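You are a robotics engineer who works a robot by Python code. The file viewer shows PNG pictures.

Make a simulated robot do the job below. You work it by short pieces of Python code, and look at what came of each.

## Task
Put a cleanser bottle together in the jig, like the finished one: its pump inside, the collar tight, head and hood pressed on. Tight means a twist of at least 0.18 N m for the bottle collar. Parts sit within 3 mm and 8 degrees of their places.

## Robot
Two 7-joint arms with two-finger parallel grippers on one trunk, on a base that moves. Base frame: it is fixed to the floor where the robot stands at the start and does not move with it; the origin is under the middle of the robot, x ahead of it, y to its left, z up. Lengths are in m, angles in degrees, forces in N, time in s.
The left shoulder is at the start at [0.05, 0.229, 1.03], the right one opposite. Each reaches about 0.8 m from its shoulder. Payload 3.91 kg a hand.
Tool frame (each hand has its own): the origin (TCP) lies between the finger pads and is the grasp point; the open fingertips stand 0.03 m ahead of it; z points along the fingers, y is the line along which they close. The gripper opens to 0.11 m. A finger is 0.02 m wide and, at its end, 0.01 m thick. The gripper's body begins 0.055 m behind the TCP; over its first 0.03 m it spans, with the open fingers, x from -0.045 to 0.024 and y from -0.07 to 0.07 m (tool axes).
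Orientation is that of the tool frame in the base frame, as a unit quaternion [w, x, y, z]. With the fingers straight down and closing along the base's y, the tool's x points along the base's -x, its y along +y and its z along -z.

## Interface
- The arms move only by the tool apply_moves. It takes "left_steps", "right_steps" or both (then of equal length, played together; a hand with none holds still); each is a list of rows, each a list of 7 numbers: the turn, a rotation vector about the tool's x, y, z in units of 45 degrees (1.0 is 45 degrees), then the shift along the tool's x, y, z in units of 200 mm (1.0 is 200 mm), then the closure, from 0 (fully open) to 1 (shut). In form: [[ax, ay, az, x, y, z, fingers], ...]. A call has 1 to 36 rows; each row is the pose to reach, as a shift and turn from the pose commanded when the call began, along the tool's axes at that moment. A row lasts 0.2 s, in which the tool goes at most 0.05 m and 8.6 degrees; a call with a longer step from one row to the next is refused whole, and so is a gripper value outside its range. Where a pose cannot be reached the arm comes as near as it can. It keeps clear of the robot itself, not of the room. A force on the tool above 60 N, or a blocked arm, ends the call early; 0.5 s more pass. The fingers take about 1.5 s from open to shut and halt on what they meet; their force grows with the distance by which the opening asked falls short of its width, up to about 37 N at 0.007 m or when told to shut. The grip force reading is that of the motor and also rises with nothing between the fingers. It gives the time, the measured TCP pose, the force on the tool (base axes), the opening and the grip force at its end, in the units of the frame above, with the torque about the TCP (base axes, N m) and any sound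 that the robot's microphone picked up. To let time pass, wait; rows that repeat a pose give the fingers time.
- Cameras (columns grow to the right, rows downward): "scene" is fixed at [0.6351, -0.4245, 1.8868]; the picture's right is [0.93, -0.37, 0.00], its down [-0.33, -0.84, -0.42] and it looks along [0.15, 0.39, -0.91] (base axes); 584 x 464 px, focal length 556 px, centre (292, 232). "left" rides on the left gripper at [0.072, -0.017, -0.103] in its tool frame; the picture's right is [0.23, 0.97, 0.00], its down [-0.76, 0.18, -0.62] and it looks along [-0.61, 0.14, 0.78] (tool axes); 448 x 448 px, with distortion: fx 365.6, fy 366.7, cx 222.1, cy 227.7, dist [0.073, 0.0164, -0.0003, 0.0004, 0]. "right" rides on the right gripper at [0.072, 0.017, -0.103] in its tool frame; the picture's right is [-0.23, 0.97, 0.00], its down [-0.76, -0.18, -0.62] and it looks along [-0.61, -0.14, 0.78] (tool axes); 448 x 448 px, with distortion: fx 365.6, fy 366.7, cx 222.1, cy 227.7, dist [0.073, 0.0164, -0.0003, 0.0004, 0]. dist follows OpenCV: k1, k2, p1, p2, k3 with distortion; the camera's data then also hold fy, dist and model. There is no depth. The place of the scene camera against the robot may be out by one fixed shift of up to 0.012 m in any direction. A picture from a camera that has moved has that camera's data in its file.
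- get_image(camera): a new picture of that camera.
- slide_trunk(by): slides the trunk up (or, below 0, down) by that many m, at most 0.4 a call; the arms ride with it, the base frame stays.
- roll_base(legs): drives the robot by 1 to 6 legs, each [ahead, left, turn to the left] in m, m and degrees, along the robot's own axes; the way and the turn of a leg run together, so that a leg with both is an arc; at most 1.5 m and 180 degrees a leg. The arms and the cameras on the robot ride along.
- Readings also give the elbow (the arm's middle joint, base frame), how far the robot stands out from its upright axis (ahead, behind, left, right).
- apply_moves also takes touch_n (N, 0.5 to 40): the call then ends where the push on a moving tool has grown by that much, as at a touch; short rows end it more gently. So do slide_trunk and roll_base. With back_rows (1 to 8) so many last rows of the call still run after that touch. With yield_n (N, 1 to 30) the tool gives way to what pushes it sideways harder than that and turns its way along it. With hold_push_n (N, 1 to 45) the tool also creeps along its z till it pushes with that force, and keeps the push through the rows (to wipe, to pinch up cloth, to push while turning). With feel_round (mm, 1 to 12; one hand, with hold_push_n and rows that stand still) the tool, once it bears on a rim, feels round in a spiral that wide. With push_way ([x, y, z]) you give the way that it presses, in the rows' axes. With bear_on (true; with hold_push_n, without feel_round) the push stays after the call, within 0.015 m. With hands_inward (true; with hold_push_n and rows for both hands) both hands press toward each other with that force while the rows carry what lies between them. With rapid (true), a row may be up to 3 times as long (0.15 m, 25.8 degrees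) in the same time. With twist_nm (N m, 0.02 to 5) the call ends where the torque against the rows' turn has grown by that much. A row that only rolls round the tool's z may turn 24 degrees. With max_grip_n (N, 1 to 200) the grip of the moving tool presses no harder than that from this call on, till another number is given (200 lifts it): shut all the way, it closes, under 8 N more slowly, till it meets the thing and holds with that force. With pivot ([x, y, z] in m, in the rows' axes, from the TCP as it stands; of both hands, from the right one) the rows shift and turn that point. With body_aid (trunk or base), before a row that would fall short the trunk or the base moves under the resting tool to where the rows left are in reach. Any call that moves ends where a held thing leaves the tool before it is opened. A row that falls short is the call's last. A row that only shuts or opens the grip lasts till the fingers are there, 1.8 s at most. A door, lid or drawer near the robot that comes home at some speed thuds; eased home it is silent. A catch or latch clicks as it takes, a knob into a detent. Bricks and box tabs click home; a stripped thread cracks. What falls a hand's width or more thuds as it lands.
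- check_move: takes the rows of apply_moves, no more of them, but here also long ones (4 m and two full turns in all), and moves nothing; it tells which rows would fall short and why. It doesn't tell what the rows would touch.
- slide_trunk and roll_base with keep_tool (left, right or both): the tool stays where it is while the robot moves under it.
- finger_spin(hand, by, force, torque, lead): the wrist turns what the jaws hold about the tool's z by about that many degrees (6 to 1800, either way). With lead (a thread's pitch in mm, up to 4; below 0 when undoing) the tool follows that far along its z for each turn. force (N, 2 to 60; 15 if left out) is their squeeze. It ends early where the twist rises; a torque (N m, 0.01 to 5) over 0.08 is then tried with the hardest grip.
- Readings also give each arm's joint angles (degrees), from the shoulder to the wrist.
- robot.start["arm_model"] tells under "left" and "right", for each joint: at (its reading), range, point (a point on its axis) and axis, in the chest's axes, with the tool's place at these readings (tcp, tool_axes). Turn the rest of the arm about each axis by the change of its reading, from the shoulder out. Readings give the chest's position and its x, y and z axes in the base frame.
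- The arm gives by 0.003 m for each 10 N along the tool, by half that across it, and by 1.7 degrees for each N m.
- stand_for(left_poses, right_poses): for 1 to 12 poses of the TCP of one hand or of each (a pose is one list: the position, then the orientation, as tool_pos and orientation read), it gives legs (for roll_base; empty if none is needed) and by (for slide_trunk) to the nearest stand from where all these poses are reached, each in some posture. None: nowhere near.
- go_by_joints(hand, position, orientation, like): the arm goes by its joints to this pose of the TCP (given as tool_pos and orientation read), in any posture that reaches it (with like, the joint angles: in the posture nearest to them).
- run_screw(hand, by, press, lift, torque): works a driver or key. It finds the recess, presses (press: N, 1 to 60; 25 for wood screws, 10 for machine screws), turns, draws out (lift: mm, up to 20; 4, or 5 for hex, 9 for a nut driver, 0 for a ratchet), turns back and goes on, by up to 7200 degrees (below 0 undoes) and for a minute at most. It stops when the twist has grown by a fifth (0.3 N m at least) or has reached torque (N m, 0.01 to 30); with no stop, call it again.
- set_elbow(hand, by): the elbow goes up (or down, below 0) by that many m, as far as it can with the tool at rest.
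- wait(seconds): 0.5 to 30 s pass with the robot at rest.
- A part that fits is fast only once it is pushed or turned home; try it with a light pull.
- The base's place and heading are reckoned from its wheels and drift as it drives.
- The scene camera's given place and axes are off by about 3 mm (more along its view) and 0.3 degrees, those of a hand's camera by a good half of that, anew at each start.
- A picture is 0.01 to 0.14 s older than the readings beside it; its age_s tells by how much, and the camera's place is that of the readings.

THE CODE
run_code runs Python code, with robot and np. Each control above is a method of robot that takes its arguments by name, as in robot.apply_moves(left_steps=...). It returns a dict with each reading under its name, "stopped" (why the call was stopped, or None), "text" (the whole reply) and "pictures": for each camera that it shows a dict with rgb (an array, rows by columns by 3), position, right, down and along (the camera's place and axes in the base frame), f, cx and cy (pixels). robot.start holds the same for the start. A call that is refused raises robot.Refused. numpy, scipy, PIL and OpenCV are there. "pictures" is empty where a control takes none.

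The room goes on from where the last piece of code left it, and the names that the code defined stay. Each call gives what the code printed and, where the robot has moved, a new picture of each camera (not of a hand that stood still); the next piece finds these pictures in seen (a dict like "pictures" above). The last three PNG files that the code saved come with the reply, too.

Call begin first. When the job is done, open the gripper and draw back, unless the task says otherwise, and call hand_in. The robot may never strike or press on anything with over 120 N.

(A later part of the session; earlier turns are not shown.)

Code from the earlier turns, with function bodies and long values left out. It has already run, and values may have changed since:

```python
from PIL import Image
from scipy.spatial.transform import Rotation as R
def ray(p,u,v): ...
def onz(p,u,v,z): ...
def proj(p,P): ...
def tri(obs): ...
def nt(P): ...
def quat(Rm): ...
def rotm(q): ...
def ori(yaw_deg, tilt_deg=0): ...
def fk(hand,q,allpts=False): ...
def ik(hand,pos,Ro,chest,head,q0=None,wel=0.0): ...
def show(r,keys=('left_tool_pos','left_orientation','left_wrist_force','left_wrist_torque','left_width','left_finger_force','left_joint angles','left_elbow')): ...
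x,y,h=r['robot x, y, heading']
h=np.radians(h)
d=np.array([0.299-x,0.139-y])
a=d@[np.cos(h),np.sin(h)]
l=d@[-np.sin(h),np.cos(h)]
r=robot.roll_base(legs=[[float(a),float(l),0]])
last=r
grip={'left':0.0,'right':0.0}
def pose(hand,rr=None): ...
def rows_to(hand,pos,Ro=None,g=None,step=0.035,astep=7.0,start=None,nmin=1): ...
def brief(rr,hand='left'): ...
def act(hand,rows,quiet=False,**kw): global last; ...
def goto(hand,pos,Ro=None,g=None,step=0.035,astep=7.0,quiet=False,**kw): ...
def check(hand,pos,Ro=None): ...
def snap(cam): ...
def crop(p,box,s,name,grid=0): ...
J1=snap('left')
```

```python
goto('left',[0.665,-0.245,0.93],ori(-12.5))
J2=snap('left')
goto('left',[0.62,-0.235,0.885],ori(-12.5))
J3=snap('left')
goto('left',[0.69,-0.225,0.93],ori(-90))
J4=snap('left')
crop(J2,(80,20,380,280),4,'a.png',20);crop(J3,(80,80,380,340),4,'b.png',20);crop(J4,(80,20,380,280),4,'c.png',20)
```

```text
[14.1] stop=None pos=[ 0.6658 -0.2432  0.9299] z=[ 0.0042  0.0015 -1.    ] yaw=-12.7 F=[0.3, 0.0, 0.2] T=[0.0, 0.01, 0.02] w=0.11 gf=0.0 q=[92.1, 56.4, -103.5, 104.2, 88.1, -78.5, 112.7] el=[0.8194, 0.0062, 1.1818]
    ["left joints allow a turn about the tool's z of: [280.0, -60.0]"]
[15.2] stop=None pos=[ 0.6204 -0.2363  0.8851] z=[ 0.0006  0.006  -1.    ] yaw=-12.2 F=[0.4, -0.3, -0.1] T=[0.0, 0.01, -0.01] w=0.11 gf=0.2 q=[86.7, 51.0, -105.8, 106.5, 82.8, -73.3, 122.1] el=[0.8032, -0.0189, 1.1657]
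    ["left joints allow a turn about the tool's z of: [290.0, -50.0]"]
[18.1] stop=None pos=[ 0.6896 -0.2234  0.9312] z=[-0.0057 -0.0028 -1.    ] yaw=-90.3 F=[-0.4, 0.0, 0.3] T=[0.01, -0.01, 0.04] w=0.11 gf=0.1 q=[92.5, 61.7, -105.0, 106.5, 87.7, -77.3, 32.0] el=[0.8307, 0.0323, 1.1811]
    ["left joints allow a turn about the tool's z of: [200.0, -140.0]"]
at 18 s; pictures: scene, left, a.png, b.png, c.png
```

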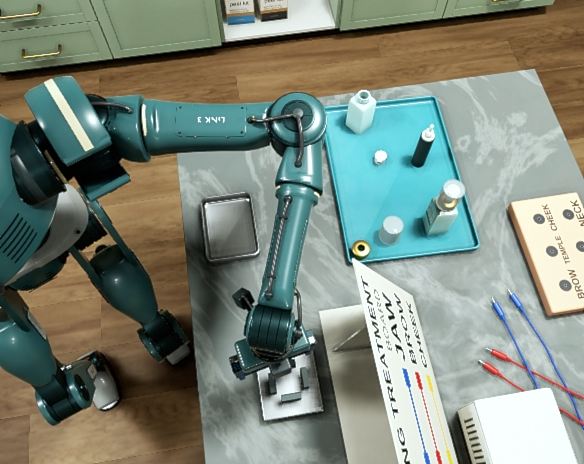

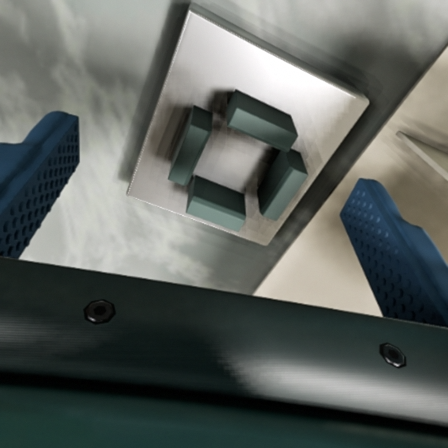

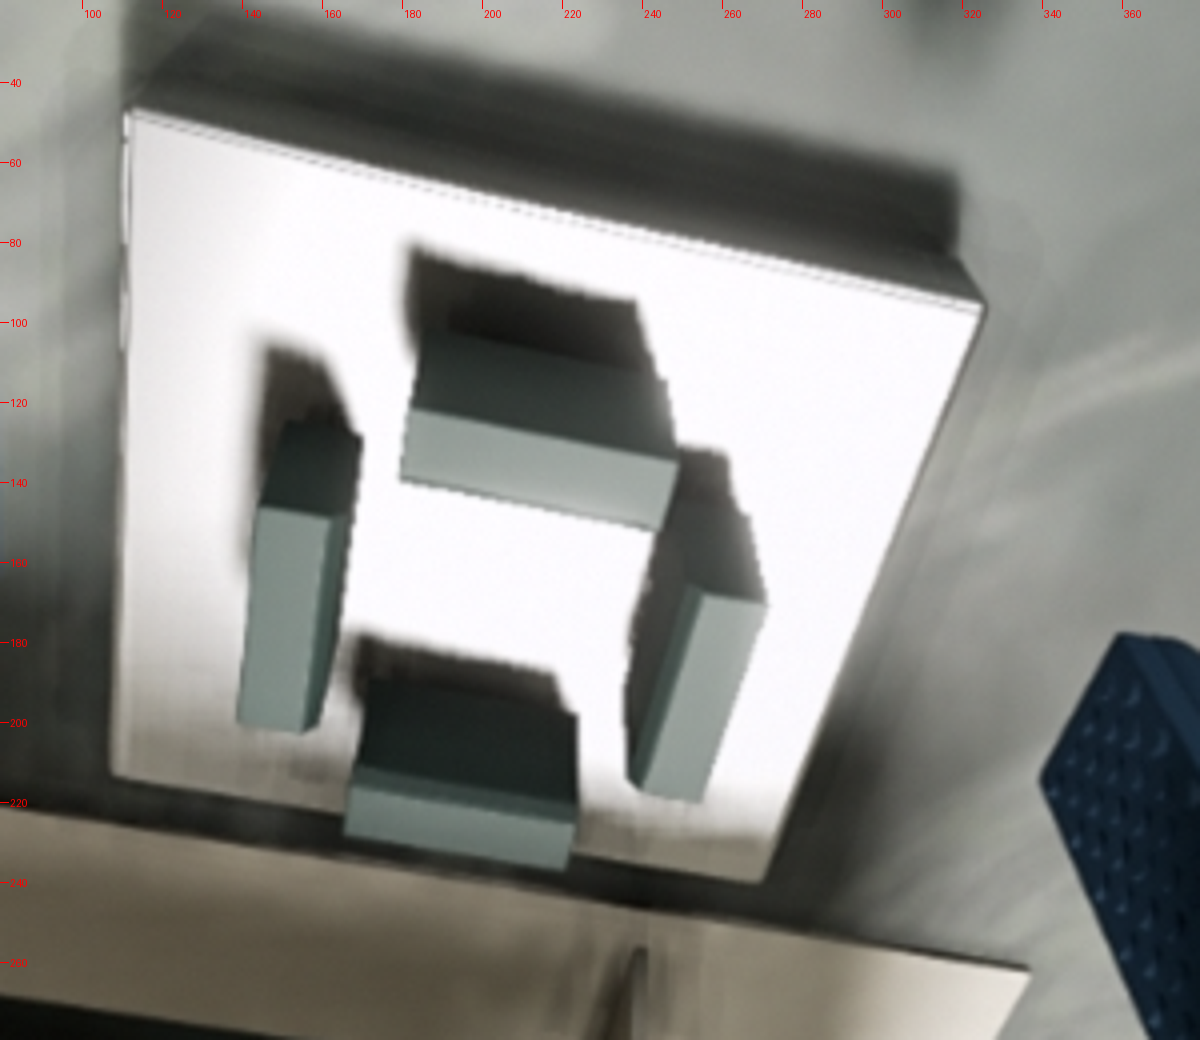

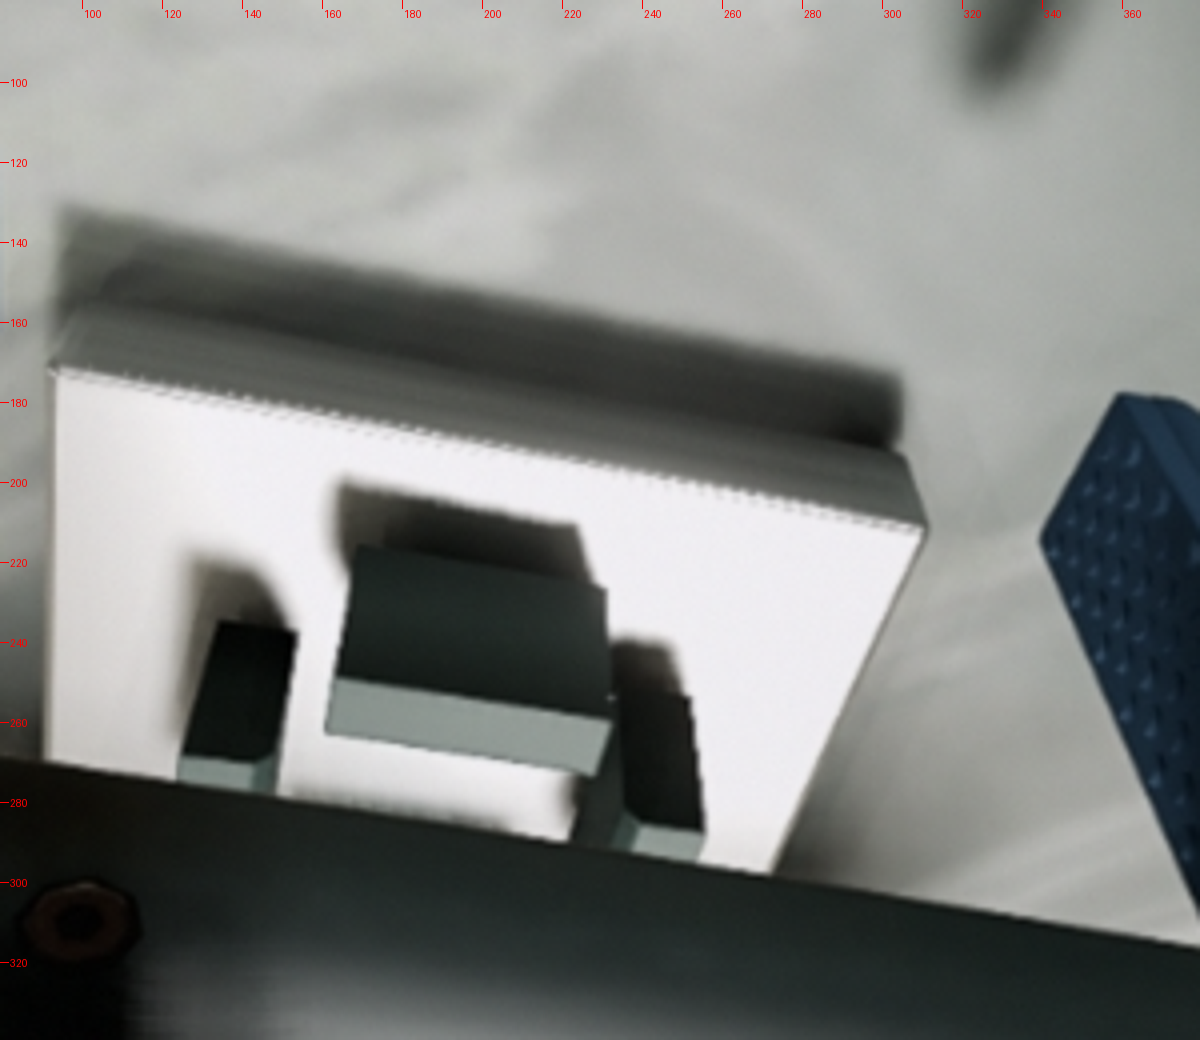

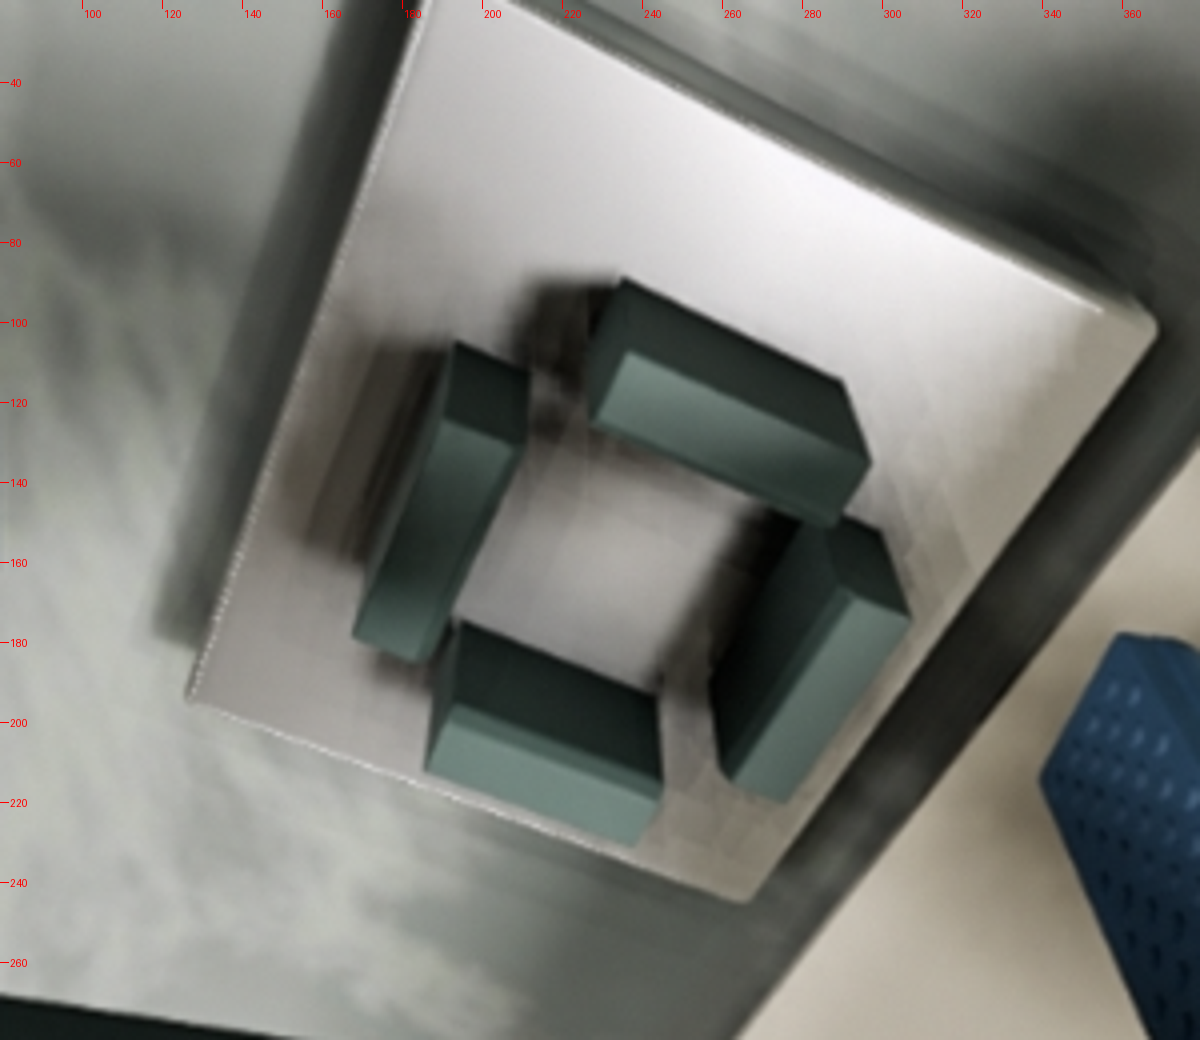

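```python
def cp(x,y,u0,v0,s): return (u0+x/s-0.5,v0+y/s-0.5)
j2=lambda x,y:(J2,*cp(x,y,80,20,4));j3=lambda x,y:(J3,*cp(x,y,80,80,4));j4=lambda x,y:(J4,*cp(x,y,80,20,4))
JO={'-N-T':[j2(410,407),j4(352,636),j3(335,677)],'-N+T':[j2(679,462),j4(443,418),j3(612,720)],
'-T-N':[j2(260,506),j4(424,770),j3(180,755)],'-T+N':[j2(237,724),j4(634,847)],
'+T-N':[j2(767,604),j4(628,350),j3(706,831)],'+T+N':[j2(699,802),j4(872,462)],
'+N-T':[j2(342,833),j4(783,803)],'+N+T':[j2(565,871),j4(912,618)],
'plate-N-T':[j2(128,110),j4(187,700),j3(50,368)],'plate+N+T':[j2(762,882),j4(1158,330)],'plate+N-T':[j2(112,775),j4(748,904)],'plate-N+T':[j2(986,306),j3(928,528)],
'foot-N+T':[j2(666,382),j4(455,341),j3(606,590)]}
X={}
for k,o in JO.items():
    X[k],e=tri(o);print(k,X[k],nt(X[k]),e)
W=np.array([X[k] for k in list(JO)[:8]]);print(W.mean(0))
```

```text
-N-T [ 0.6678 -0.262   0.854 ] [ 0.7086 -0.1113  0.854 ] [0.0005, 0.0004, 0.0007]
-N+T [ 0.675  -0.2277  0.8535] [ 0.7083 -0.0762  0.8535] [0.0005, 0.0004, 0.0007]
-T-N [ 0.6814 -0.2827  0.854 ] [ 0.7264 -0.1286  0.854 ] [0.0006, 0.0003, 0.0007]
-T+N [ 0.716  -0.2898  0.8543] [ 0.7618 -0.128   0.8543] [0.0003, 0.0003]
+T-N [ 0.6961 -0.2142  0.853 ] [ 0.7259 -0.0584  0.853 ] [0.0006, 0.0004, 0.0007]
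+T+N [ 0.7303 -0.2209  0.854 ] [ 0.7608 -0.0576  0.854 ] [0.0003, 0.0003]
+N-T [ 0.7362 -0.2763  0.8544] [ 0.7786 -0.1104  0.8544] [0.0004, 0.0004]
+N+T [ 0.7437 -0.2414  0.8544] [ 0.7783 -0.0747  0.8544] [0.0004, 0.0004]
plate-N-T [ 0.6413 -0.2982  0.8263] [ 0.6906 -0.1523  0.8263] [0.0005, 0.0006, 0.0008]
plate+N+T [ 0.7702 -0.2049  0.8267] [ 0.7963 -0.0334  0.8267] [0.0, 0.0]
plate+N-T [ 0.7468 -0.3206  0.8257] [ 0.7985 -0.1513  0.8257] [0.0001, 0.0001]
plate-N+T [ 0.6658 -0.1836  0.8242] [ 0.6898 -0.0351  0.8242] [0.0006, 0.0006]
foot-N+T [ 0.675  -0.2278  0.8271] [ 0.7083 -0.0763  0.8271] [0.0005, 0.0006, 0.0007]
[ 0.7058 -0.2519  0.854 ]
at 18 s; pictures: none, as the robot has not moved
```

```python
JC=np.array([0.7058,-0.2519]);JY=-11.7
goto('left',[0.70,0.0,1.05],ori(-45))
goto('left',[0.93,0.20,1.03],ori(-12.5))
T1=snap('left')
goto('left',[0.93,0.06,1.03],ori(-12.5))
T2=snap('left')
crop(T1,(0,0,448,320),3,'a.png',20);crop(T2,(0,0,448,320),3,'b.png',20)
```

```text
[20.2] stop=None pos=[ 0.6985 -0.0175  1.0396] z=[ 0.0008  0.0018 -1.    ] yaw=-48.0 F=[-0.2, 0.0, 0.2] T=[-0.04, 0.04, 0.01] w=0.11 gf=0.0 q=[103.2, 102.2, -88.0, 143.4, 100.5, -101.2, 71.7] el=[0.8252, 0.2483, 1.1686]
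    ['left hand out of reach, approached as far as the arm can: row 8 (row 8: joint 4 at its end (1 is at the shoulder); short by 0.019 m and 3.0 degrees)', "left joints allow a turn about the tool's z of: [240.0, -100.0]"]
[22.8] stop=None pos=[0.9308 0.199  1.0304] z=[-0.0042 -0.0015 -1.    ] yaw=-12.9 F=[-0.2, -0.2, -0.2] T=[0.04, 0.03, -0.01] w=0.11 gf=0.1 q=[89.0, 137.8, -81.8, 105.2, 92.8, -97.1, 32.3] el=[0.7068, 0.3934, 1.1826]
    ["left joints allow a turn about the tool's z of: [200.0, -140.0]"]
[24.1] stop=None pos=[0.9308 0.0595 1.0306] z=[ 0.0084  0.0031 -1.    ] yaw=-12.2 F=[-0.7, 0.3, -0.1] T=[0.0, 0.01, 0.0] w=0.11 gf=0.0 q=[87.8, 117.8, -80.5, 105.4, 92.6, -96.9, 53.0] el=[0.7872, 0.3232, 1.1838]
    ["left joints allow a turn about the tool's z of: [220.0, -120.0]"]
at 24 s; pictures: scene, left, a.png, b.png
```

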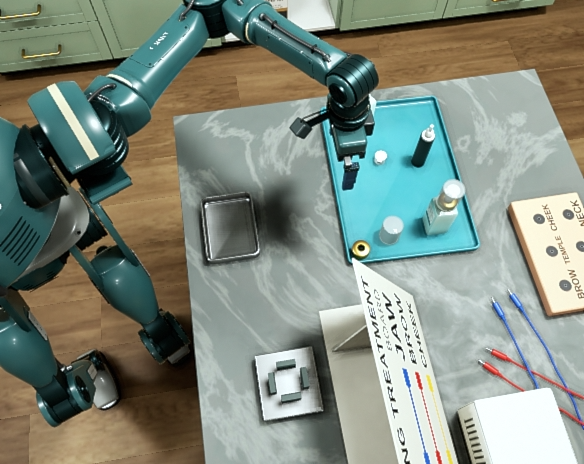

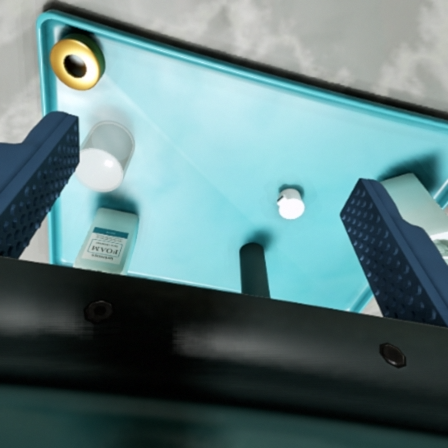

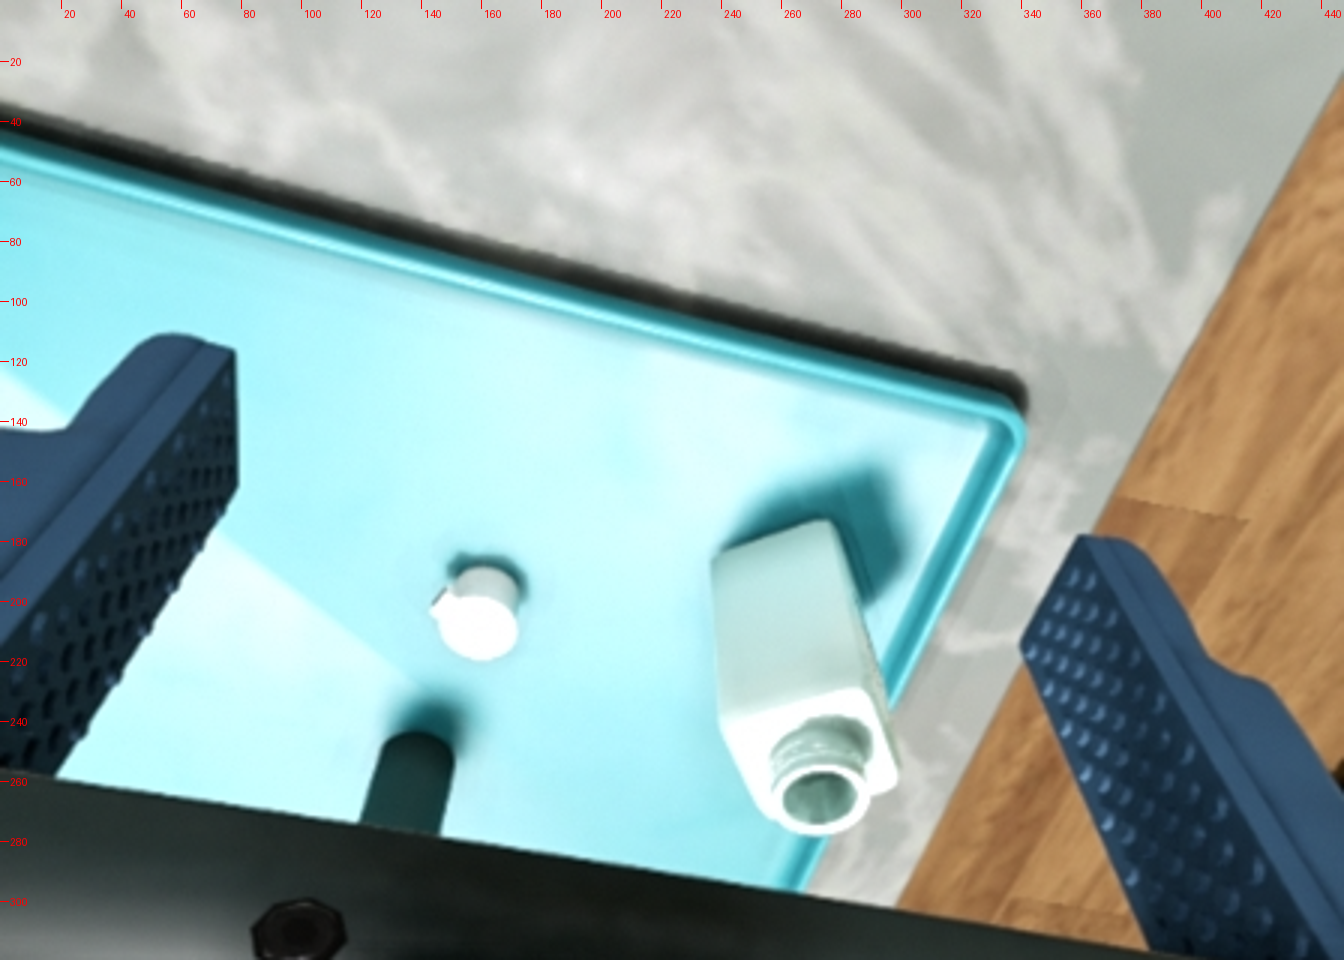

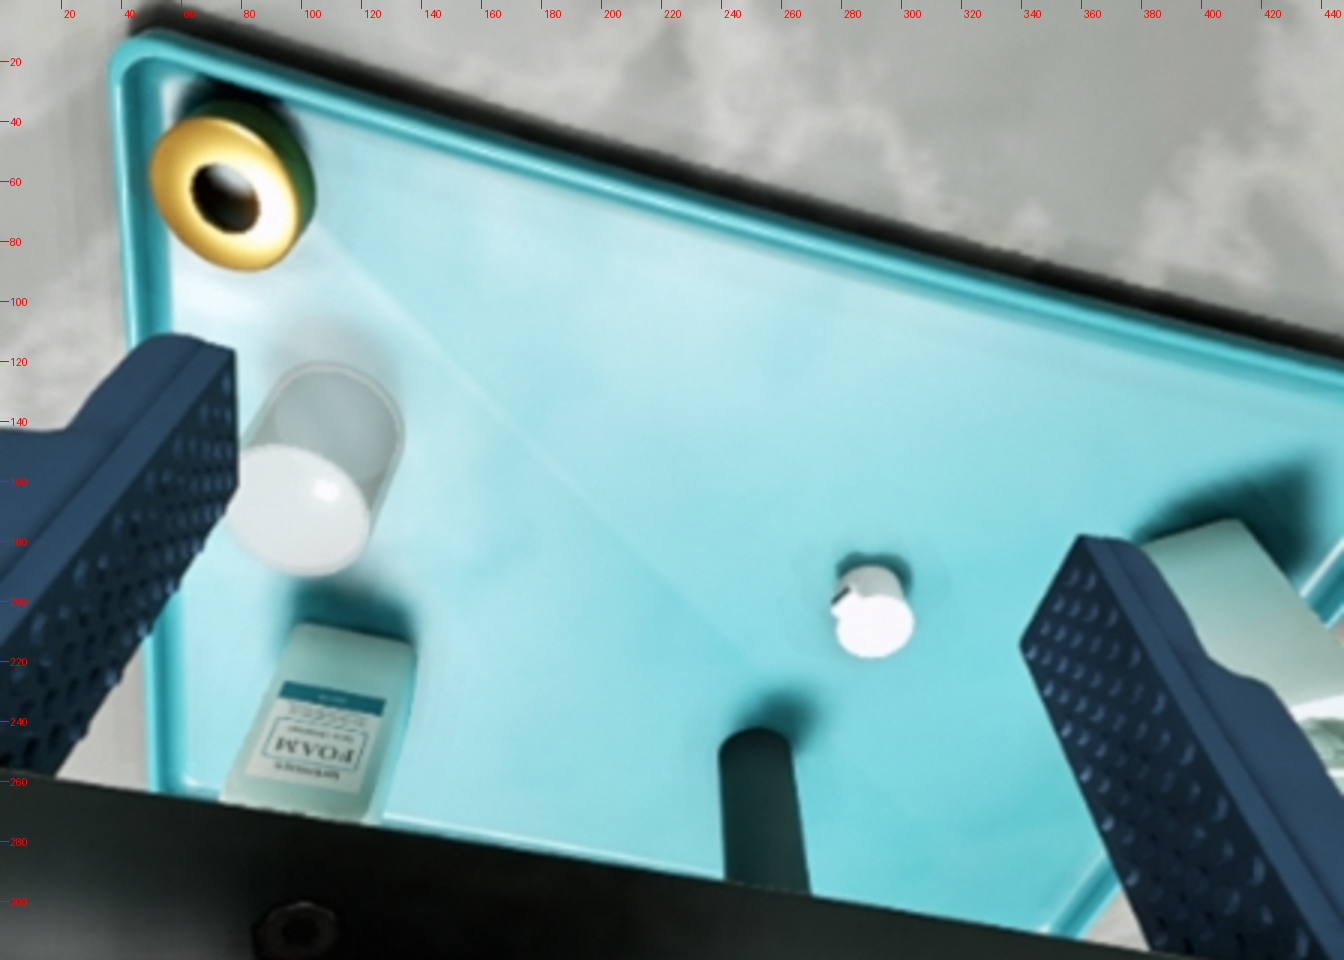

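```python
goto('left',[1.0,0.0,1.0],ori(-22,25))
T3=snap('left')
goto('left',[1.04,0.11,0.98],ori(-12.5,25))
T4=snap('left')
crop(T3,(80,20,360,300),4,'a.png',20);crop(T4,(80,20,360,300),4,'b.png',20)
```

```text
[25.3] stop=None pos=[1.0013 0.002  0.9995] z=[ 0.3861 -0.1628 -0.908 ] yaw=-22.1 F=[-0.3, -0.9, 0.4] T=[-0.03, 0.04, 0.02] w=0.11 gf=0.1 q=[85.9, 113.8, -88.1, 104.8, 72.6, -70.8, 49.8] el=[0.8003, 0.3041, 1.1837]
    ["left joints allow a turn about the tool's z of: [220.0, -120.0]"]
[26.6] stop=None pos=[1.0392 0.1112 0.9807] z=[ 0.4119 -0.095  -0.9062] yaw=-12.7 F=[-0.3, -0.5, -0.1] T=[-0.03, 0.01, 0.01] w=0.11 gf=0.2 q=[88.1, 125.0, -93.6, 99.7, 73.2, -65.8, 43.8] el=[0.7601, 0.3515, 1.1793]
    ["left joints allow a turn about the tool's z of: [220.0, -130.0]"]
at 27 s; pictures: scene, left, a.png, b.png
```

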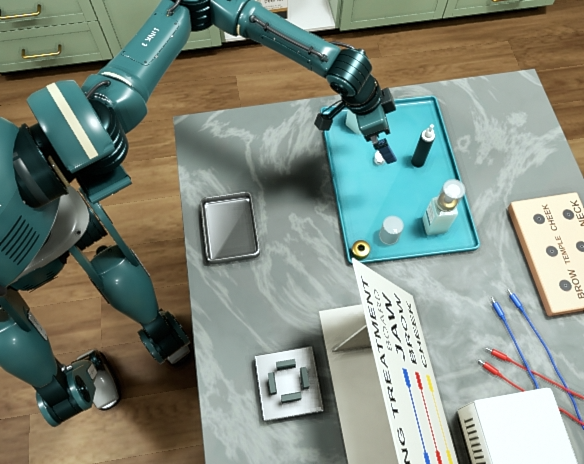

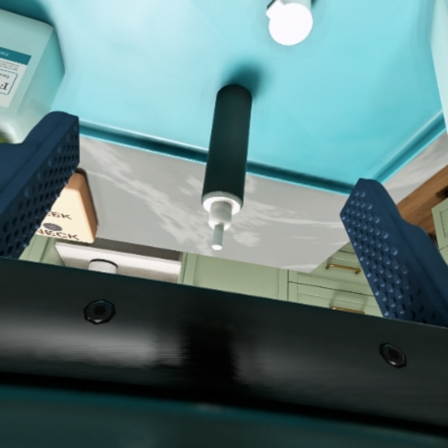

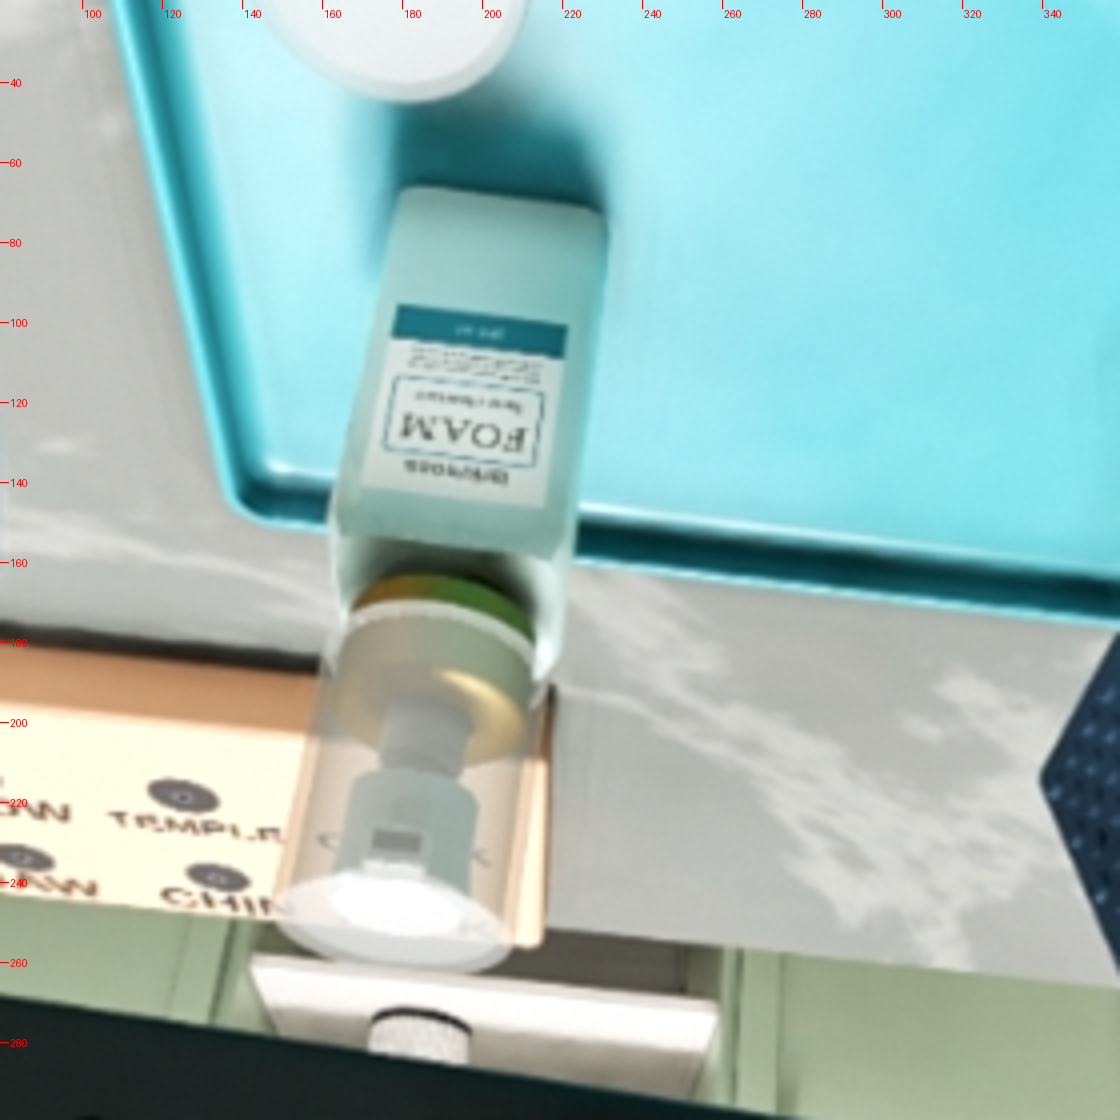

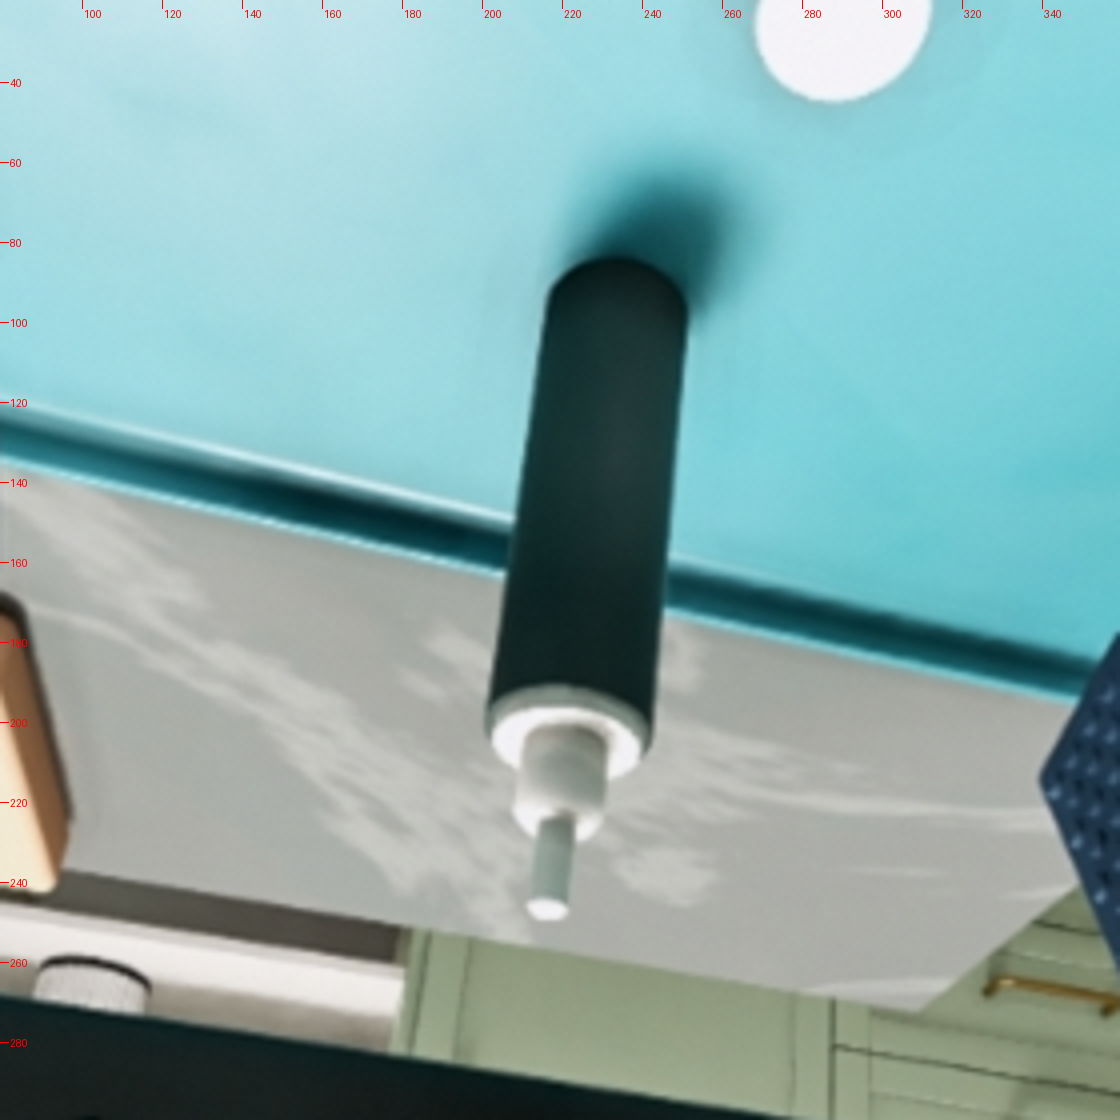

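```python
goto('left',[1.06,0.04,1.03],ori(-60,25))
T5=snap('left')
goto('left',[1.11,0.17,1.0],ori(-65,22))
T6=snap('left')
crop(T5,(80,20,360,300),4,'a.png',20);crop(T6,(80,20,360,300),4,'b.png',20)
```

```text
[28.4] stop=None pos=[1.0597 0.0387 1.0295] z=[ 0.2113 -0.365  -0.9067] yaw=-59.9 F=[0.0, 1.1, -0.5] T=[0.0, 0.05, 0.03] w=0.11 gf=0.1 q=[90.9, 114.6, -85.6, 83.0, 95.3, -70.9, -14.9] el=[0.7958, 0.3054, 1.1762]
    ["left joints allow a turn about the tool's z of: [150.0, -180.0]"]
[30.0] stop=None pos=[1.1099 0.17   1.001 ] z=[ 0.1651 -0.34   -0.9258] yaw=-64.9 F=[-0.6, -0.1, -0.7] T=[-0.04, -0.02, -0.01] w=0.11 gf=0.0 q=[93.5, 116.8, -89.5, 59.5, 102.4, -76.4, -46.4] el=[0.7892, 0.3177, 1.1615]
    ["left joints allow a turn about the tool's z of: [120.0, -220.0]"]
at 30 s; pictures: scene, left, a.png, b.png
```

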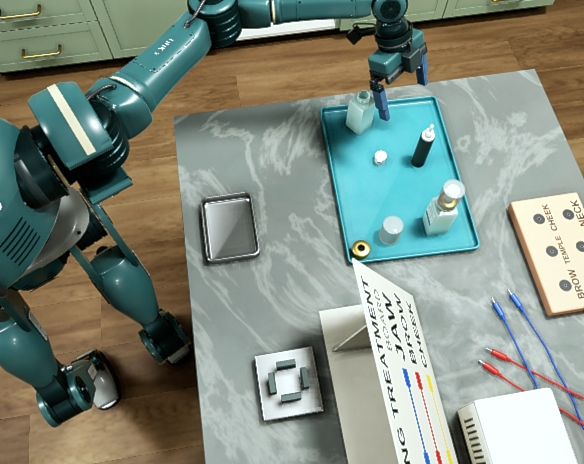

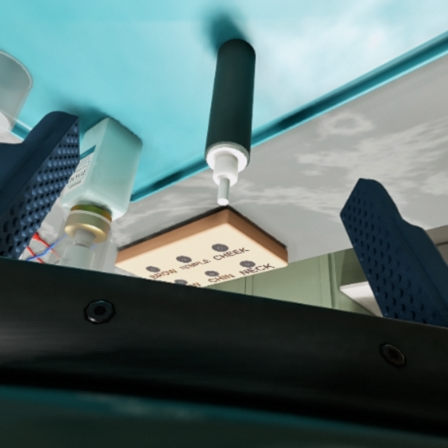

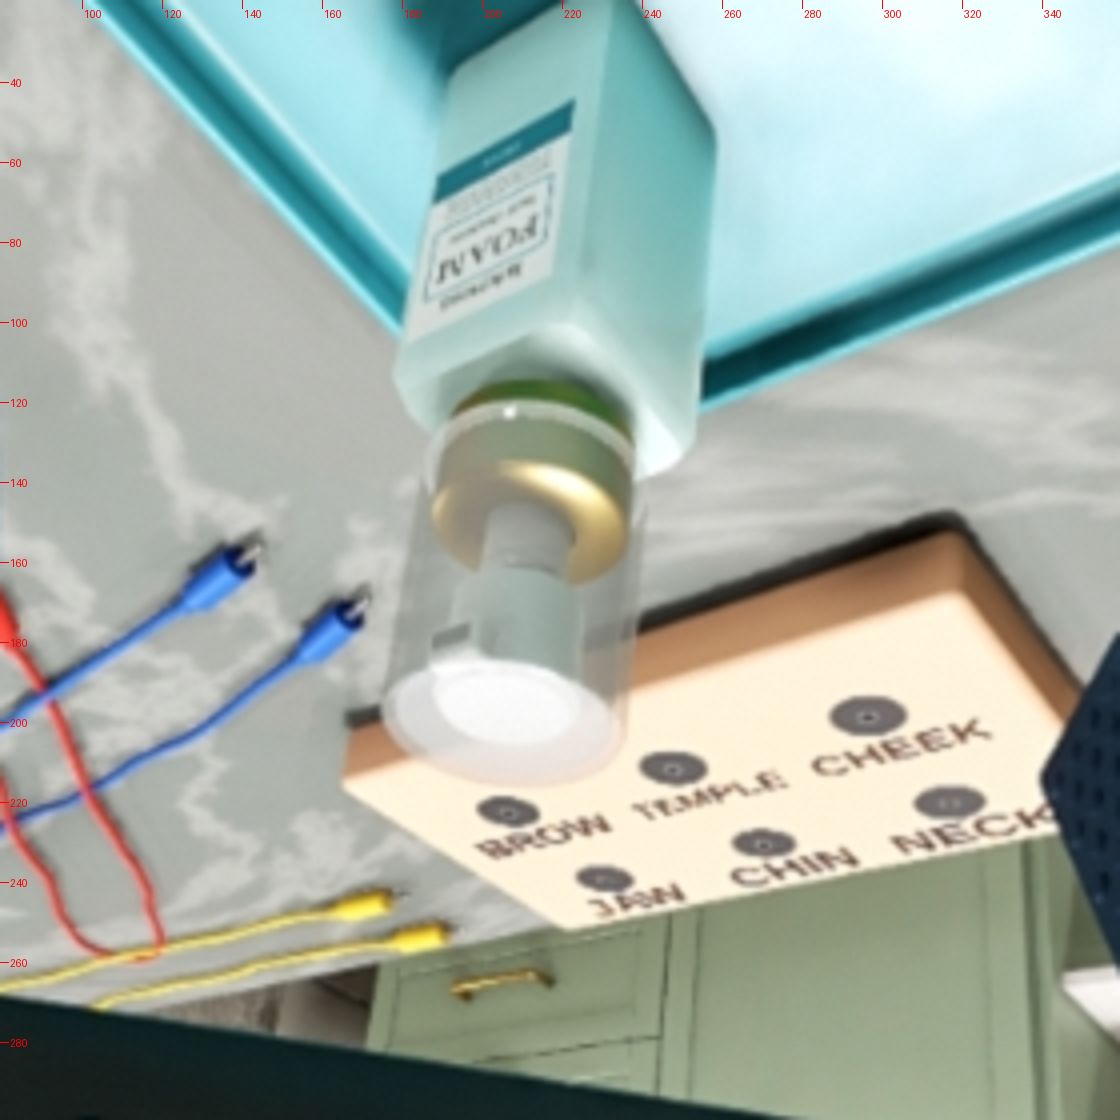

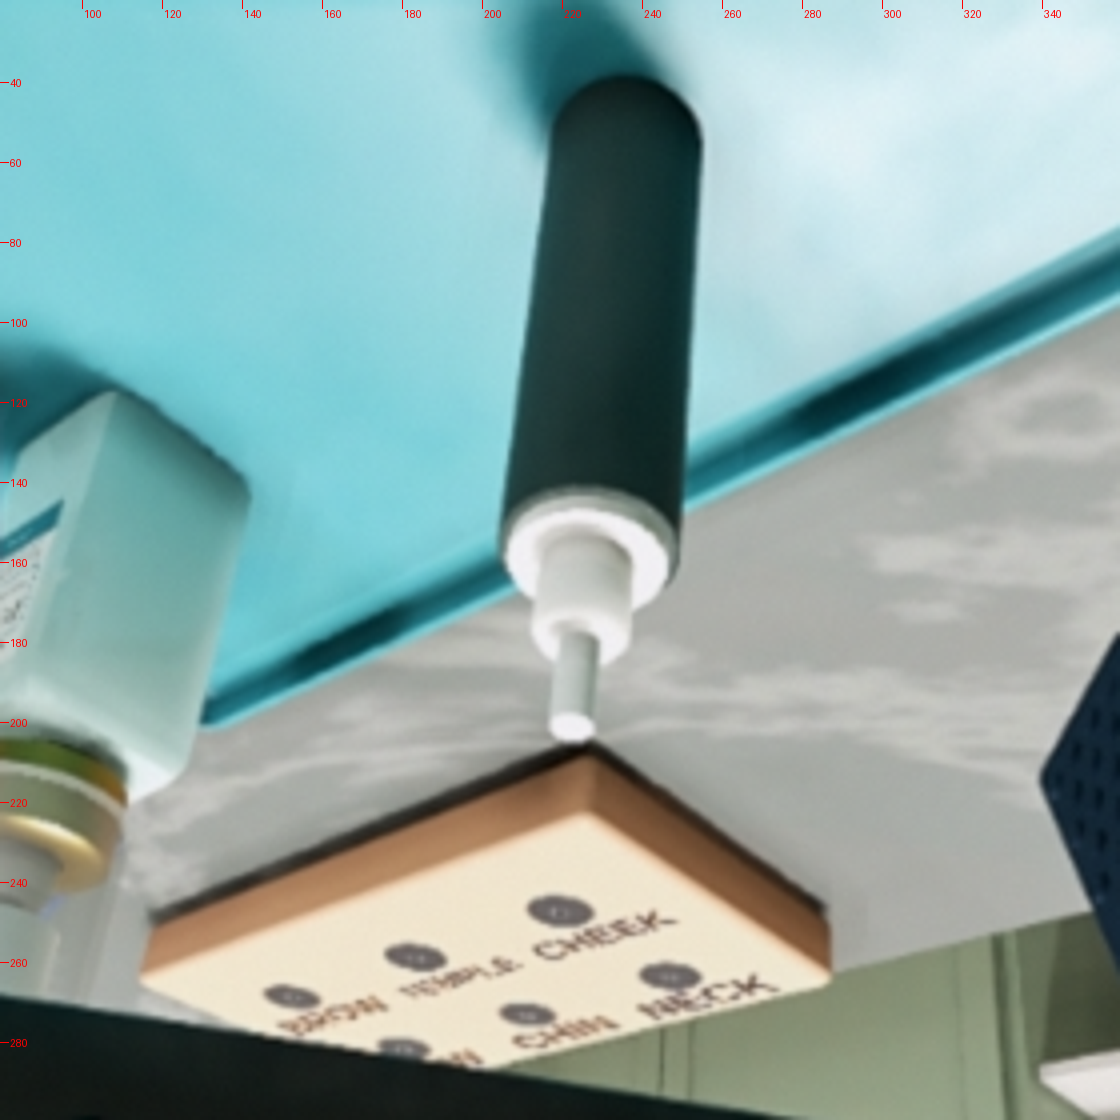

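```python
c4=lambda p,x,y:(p,*cp(x,y,80,20,4))
def diam(p,x1,y1,x2,y2,X,f=c4):
    o,d1=ray(*f(p,x1,y1));o,d2=ray(*f(p,x2,y2));return np.arccos(d1@d2)*np.linalg.norm(X-o)
for k,o in {'stem top':[c4(T4,547,908),c4(T6,572,726)],'boss top':[c4(T4,557,814),c4(T6,581,635)],'flange top':[c4(T4,567,745),c4(T6,586,560)],
 'hood top':[c4(T3,394,925),c4(T5,504,720)],'head top':[c4(T3,396,905),c4(T5,505,702)],'collar top':[c4(T3,432,718),c4(T5,529,523)],
 'label1':[c4(T3,399,304),c4(T5,437,178)],'label2':[c4(T3,568,325),c4(T5,576,99)],'label3':[c4(T3,546,508),c4(T5,551,274)],'nozzle':[c4(T3,396,840),c4(T5,452,635)]}.items():
    X[k],e=tri(o);print(k,X[k],e)
print('stem',diam(T6,550,724,594,728,X['stem top']),'boss',diam(T6,531,630,631,640,X['boss top']),'flange',diam(T6,503,552,670,568,X['flange top']))
print('hood',diam(T5,383,705,626,735,X['hood top']),'head',diam(T5,433,692,578,712,X['head top']),'collar',diam(T5,432,512,626,535,X['collar top']))
goto('left',[1.05,0.25,1.0],ori(-50,0))
B1=snap('left')
goto('left',[1.075,0.29,0.99],ori(-125,0))
B2=snap('left')
crop(B1,(80,20,360,300),4,'a.png',20);crop(B2,(80,20,360,300),4,'b.png',20)
```

```text
stem top [1.1556 0.1033 0.9429] [0.001, 0.001]
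boss top [1.1559 0.103  0.9249] [0.0009, 0.0009]
flange top [1.1551 0.1037 0.9109] [0.0013, 0.0013]
hood top [ 1.1181 -0.0527  0.9631] [0.0007, 0.0007]
head top [ 1.1179 -0.0529  0.9593] [0.0007, 0.0007]
collar top [ 1.1171 -0.0517  0.9213] [0.0008, 0.0008]
label1 [ 1.0914 -0.0633  0.843 ] [0.0004, 0.0004]
label2 [ 1.1002 -0.0312  0.8416] [0.0007, 0.0007]
label3 [ 1.0994 -0.0304  0.8879] [0.0005, 0.0005]
nozzle [ 1.1027 -0.0493  0.9547] [0.0005, 0.0005]
stem 0.0068147373288912445 boss 0.01610784628774009 flange 0.027515891103306878
hood 0.04245090670038975 head 0.025590474864088754 collar 0.03615329403286889
[31.2] stop=None pos=[1.0494 0.2504 1.0005] z=[-0.0019  0.0053 -1.    ] yaw=-50.1 F=[-0.2, 0.5, -0.9] T=[0.01, 0.0, 0.02] w=0.11 gf=0.0 q=[80.4, 123.9, -86.4, 69.1, 96.3, -88.1, -27.4] el=[0.7665, 0.3462, 1.2005]
    ["left joints allow a turn about the tool's z of: [140.0, -200.0]"]
[33.7] stop=None pos=[1.0756 0.2897 0.9891] z=[-0.0053 -0.0028 -1.    ] yaw=-125.0 F=[-0.5, 0.1, 0.0] T=[0.0, 0.02, 0.01] w=0.11 gf=0.0 q=[83.8, 120.1, -89.3, 54.4, 95.5, -88.3, -113.3] el=[0.7792, 0.3311, 1.1907]
    ["left joints allow a turn about the tool's z of: [60.0, -290.0]"]
at 34 s; pictures: scene, left, a.png, b.png
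```

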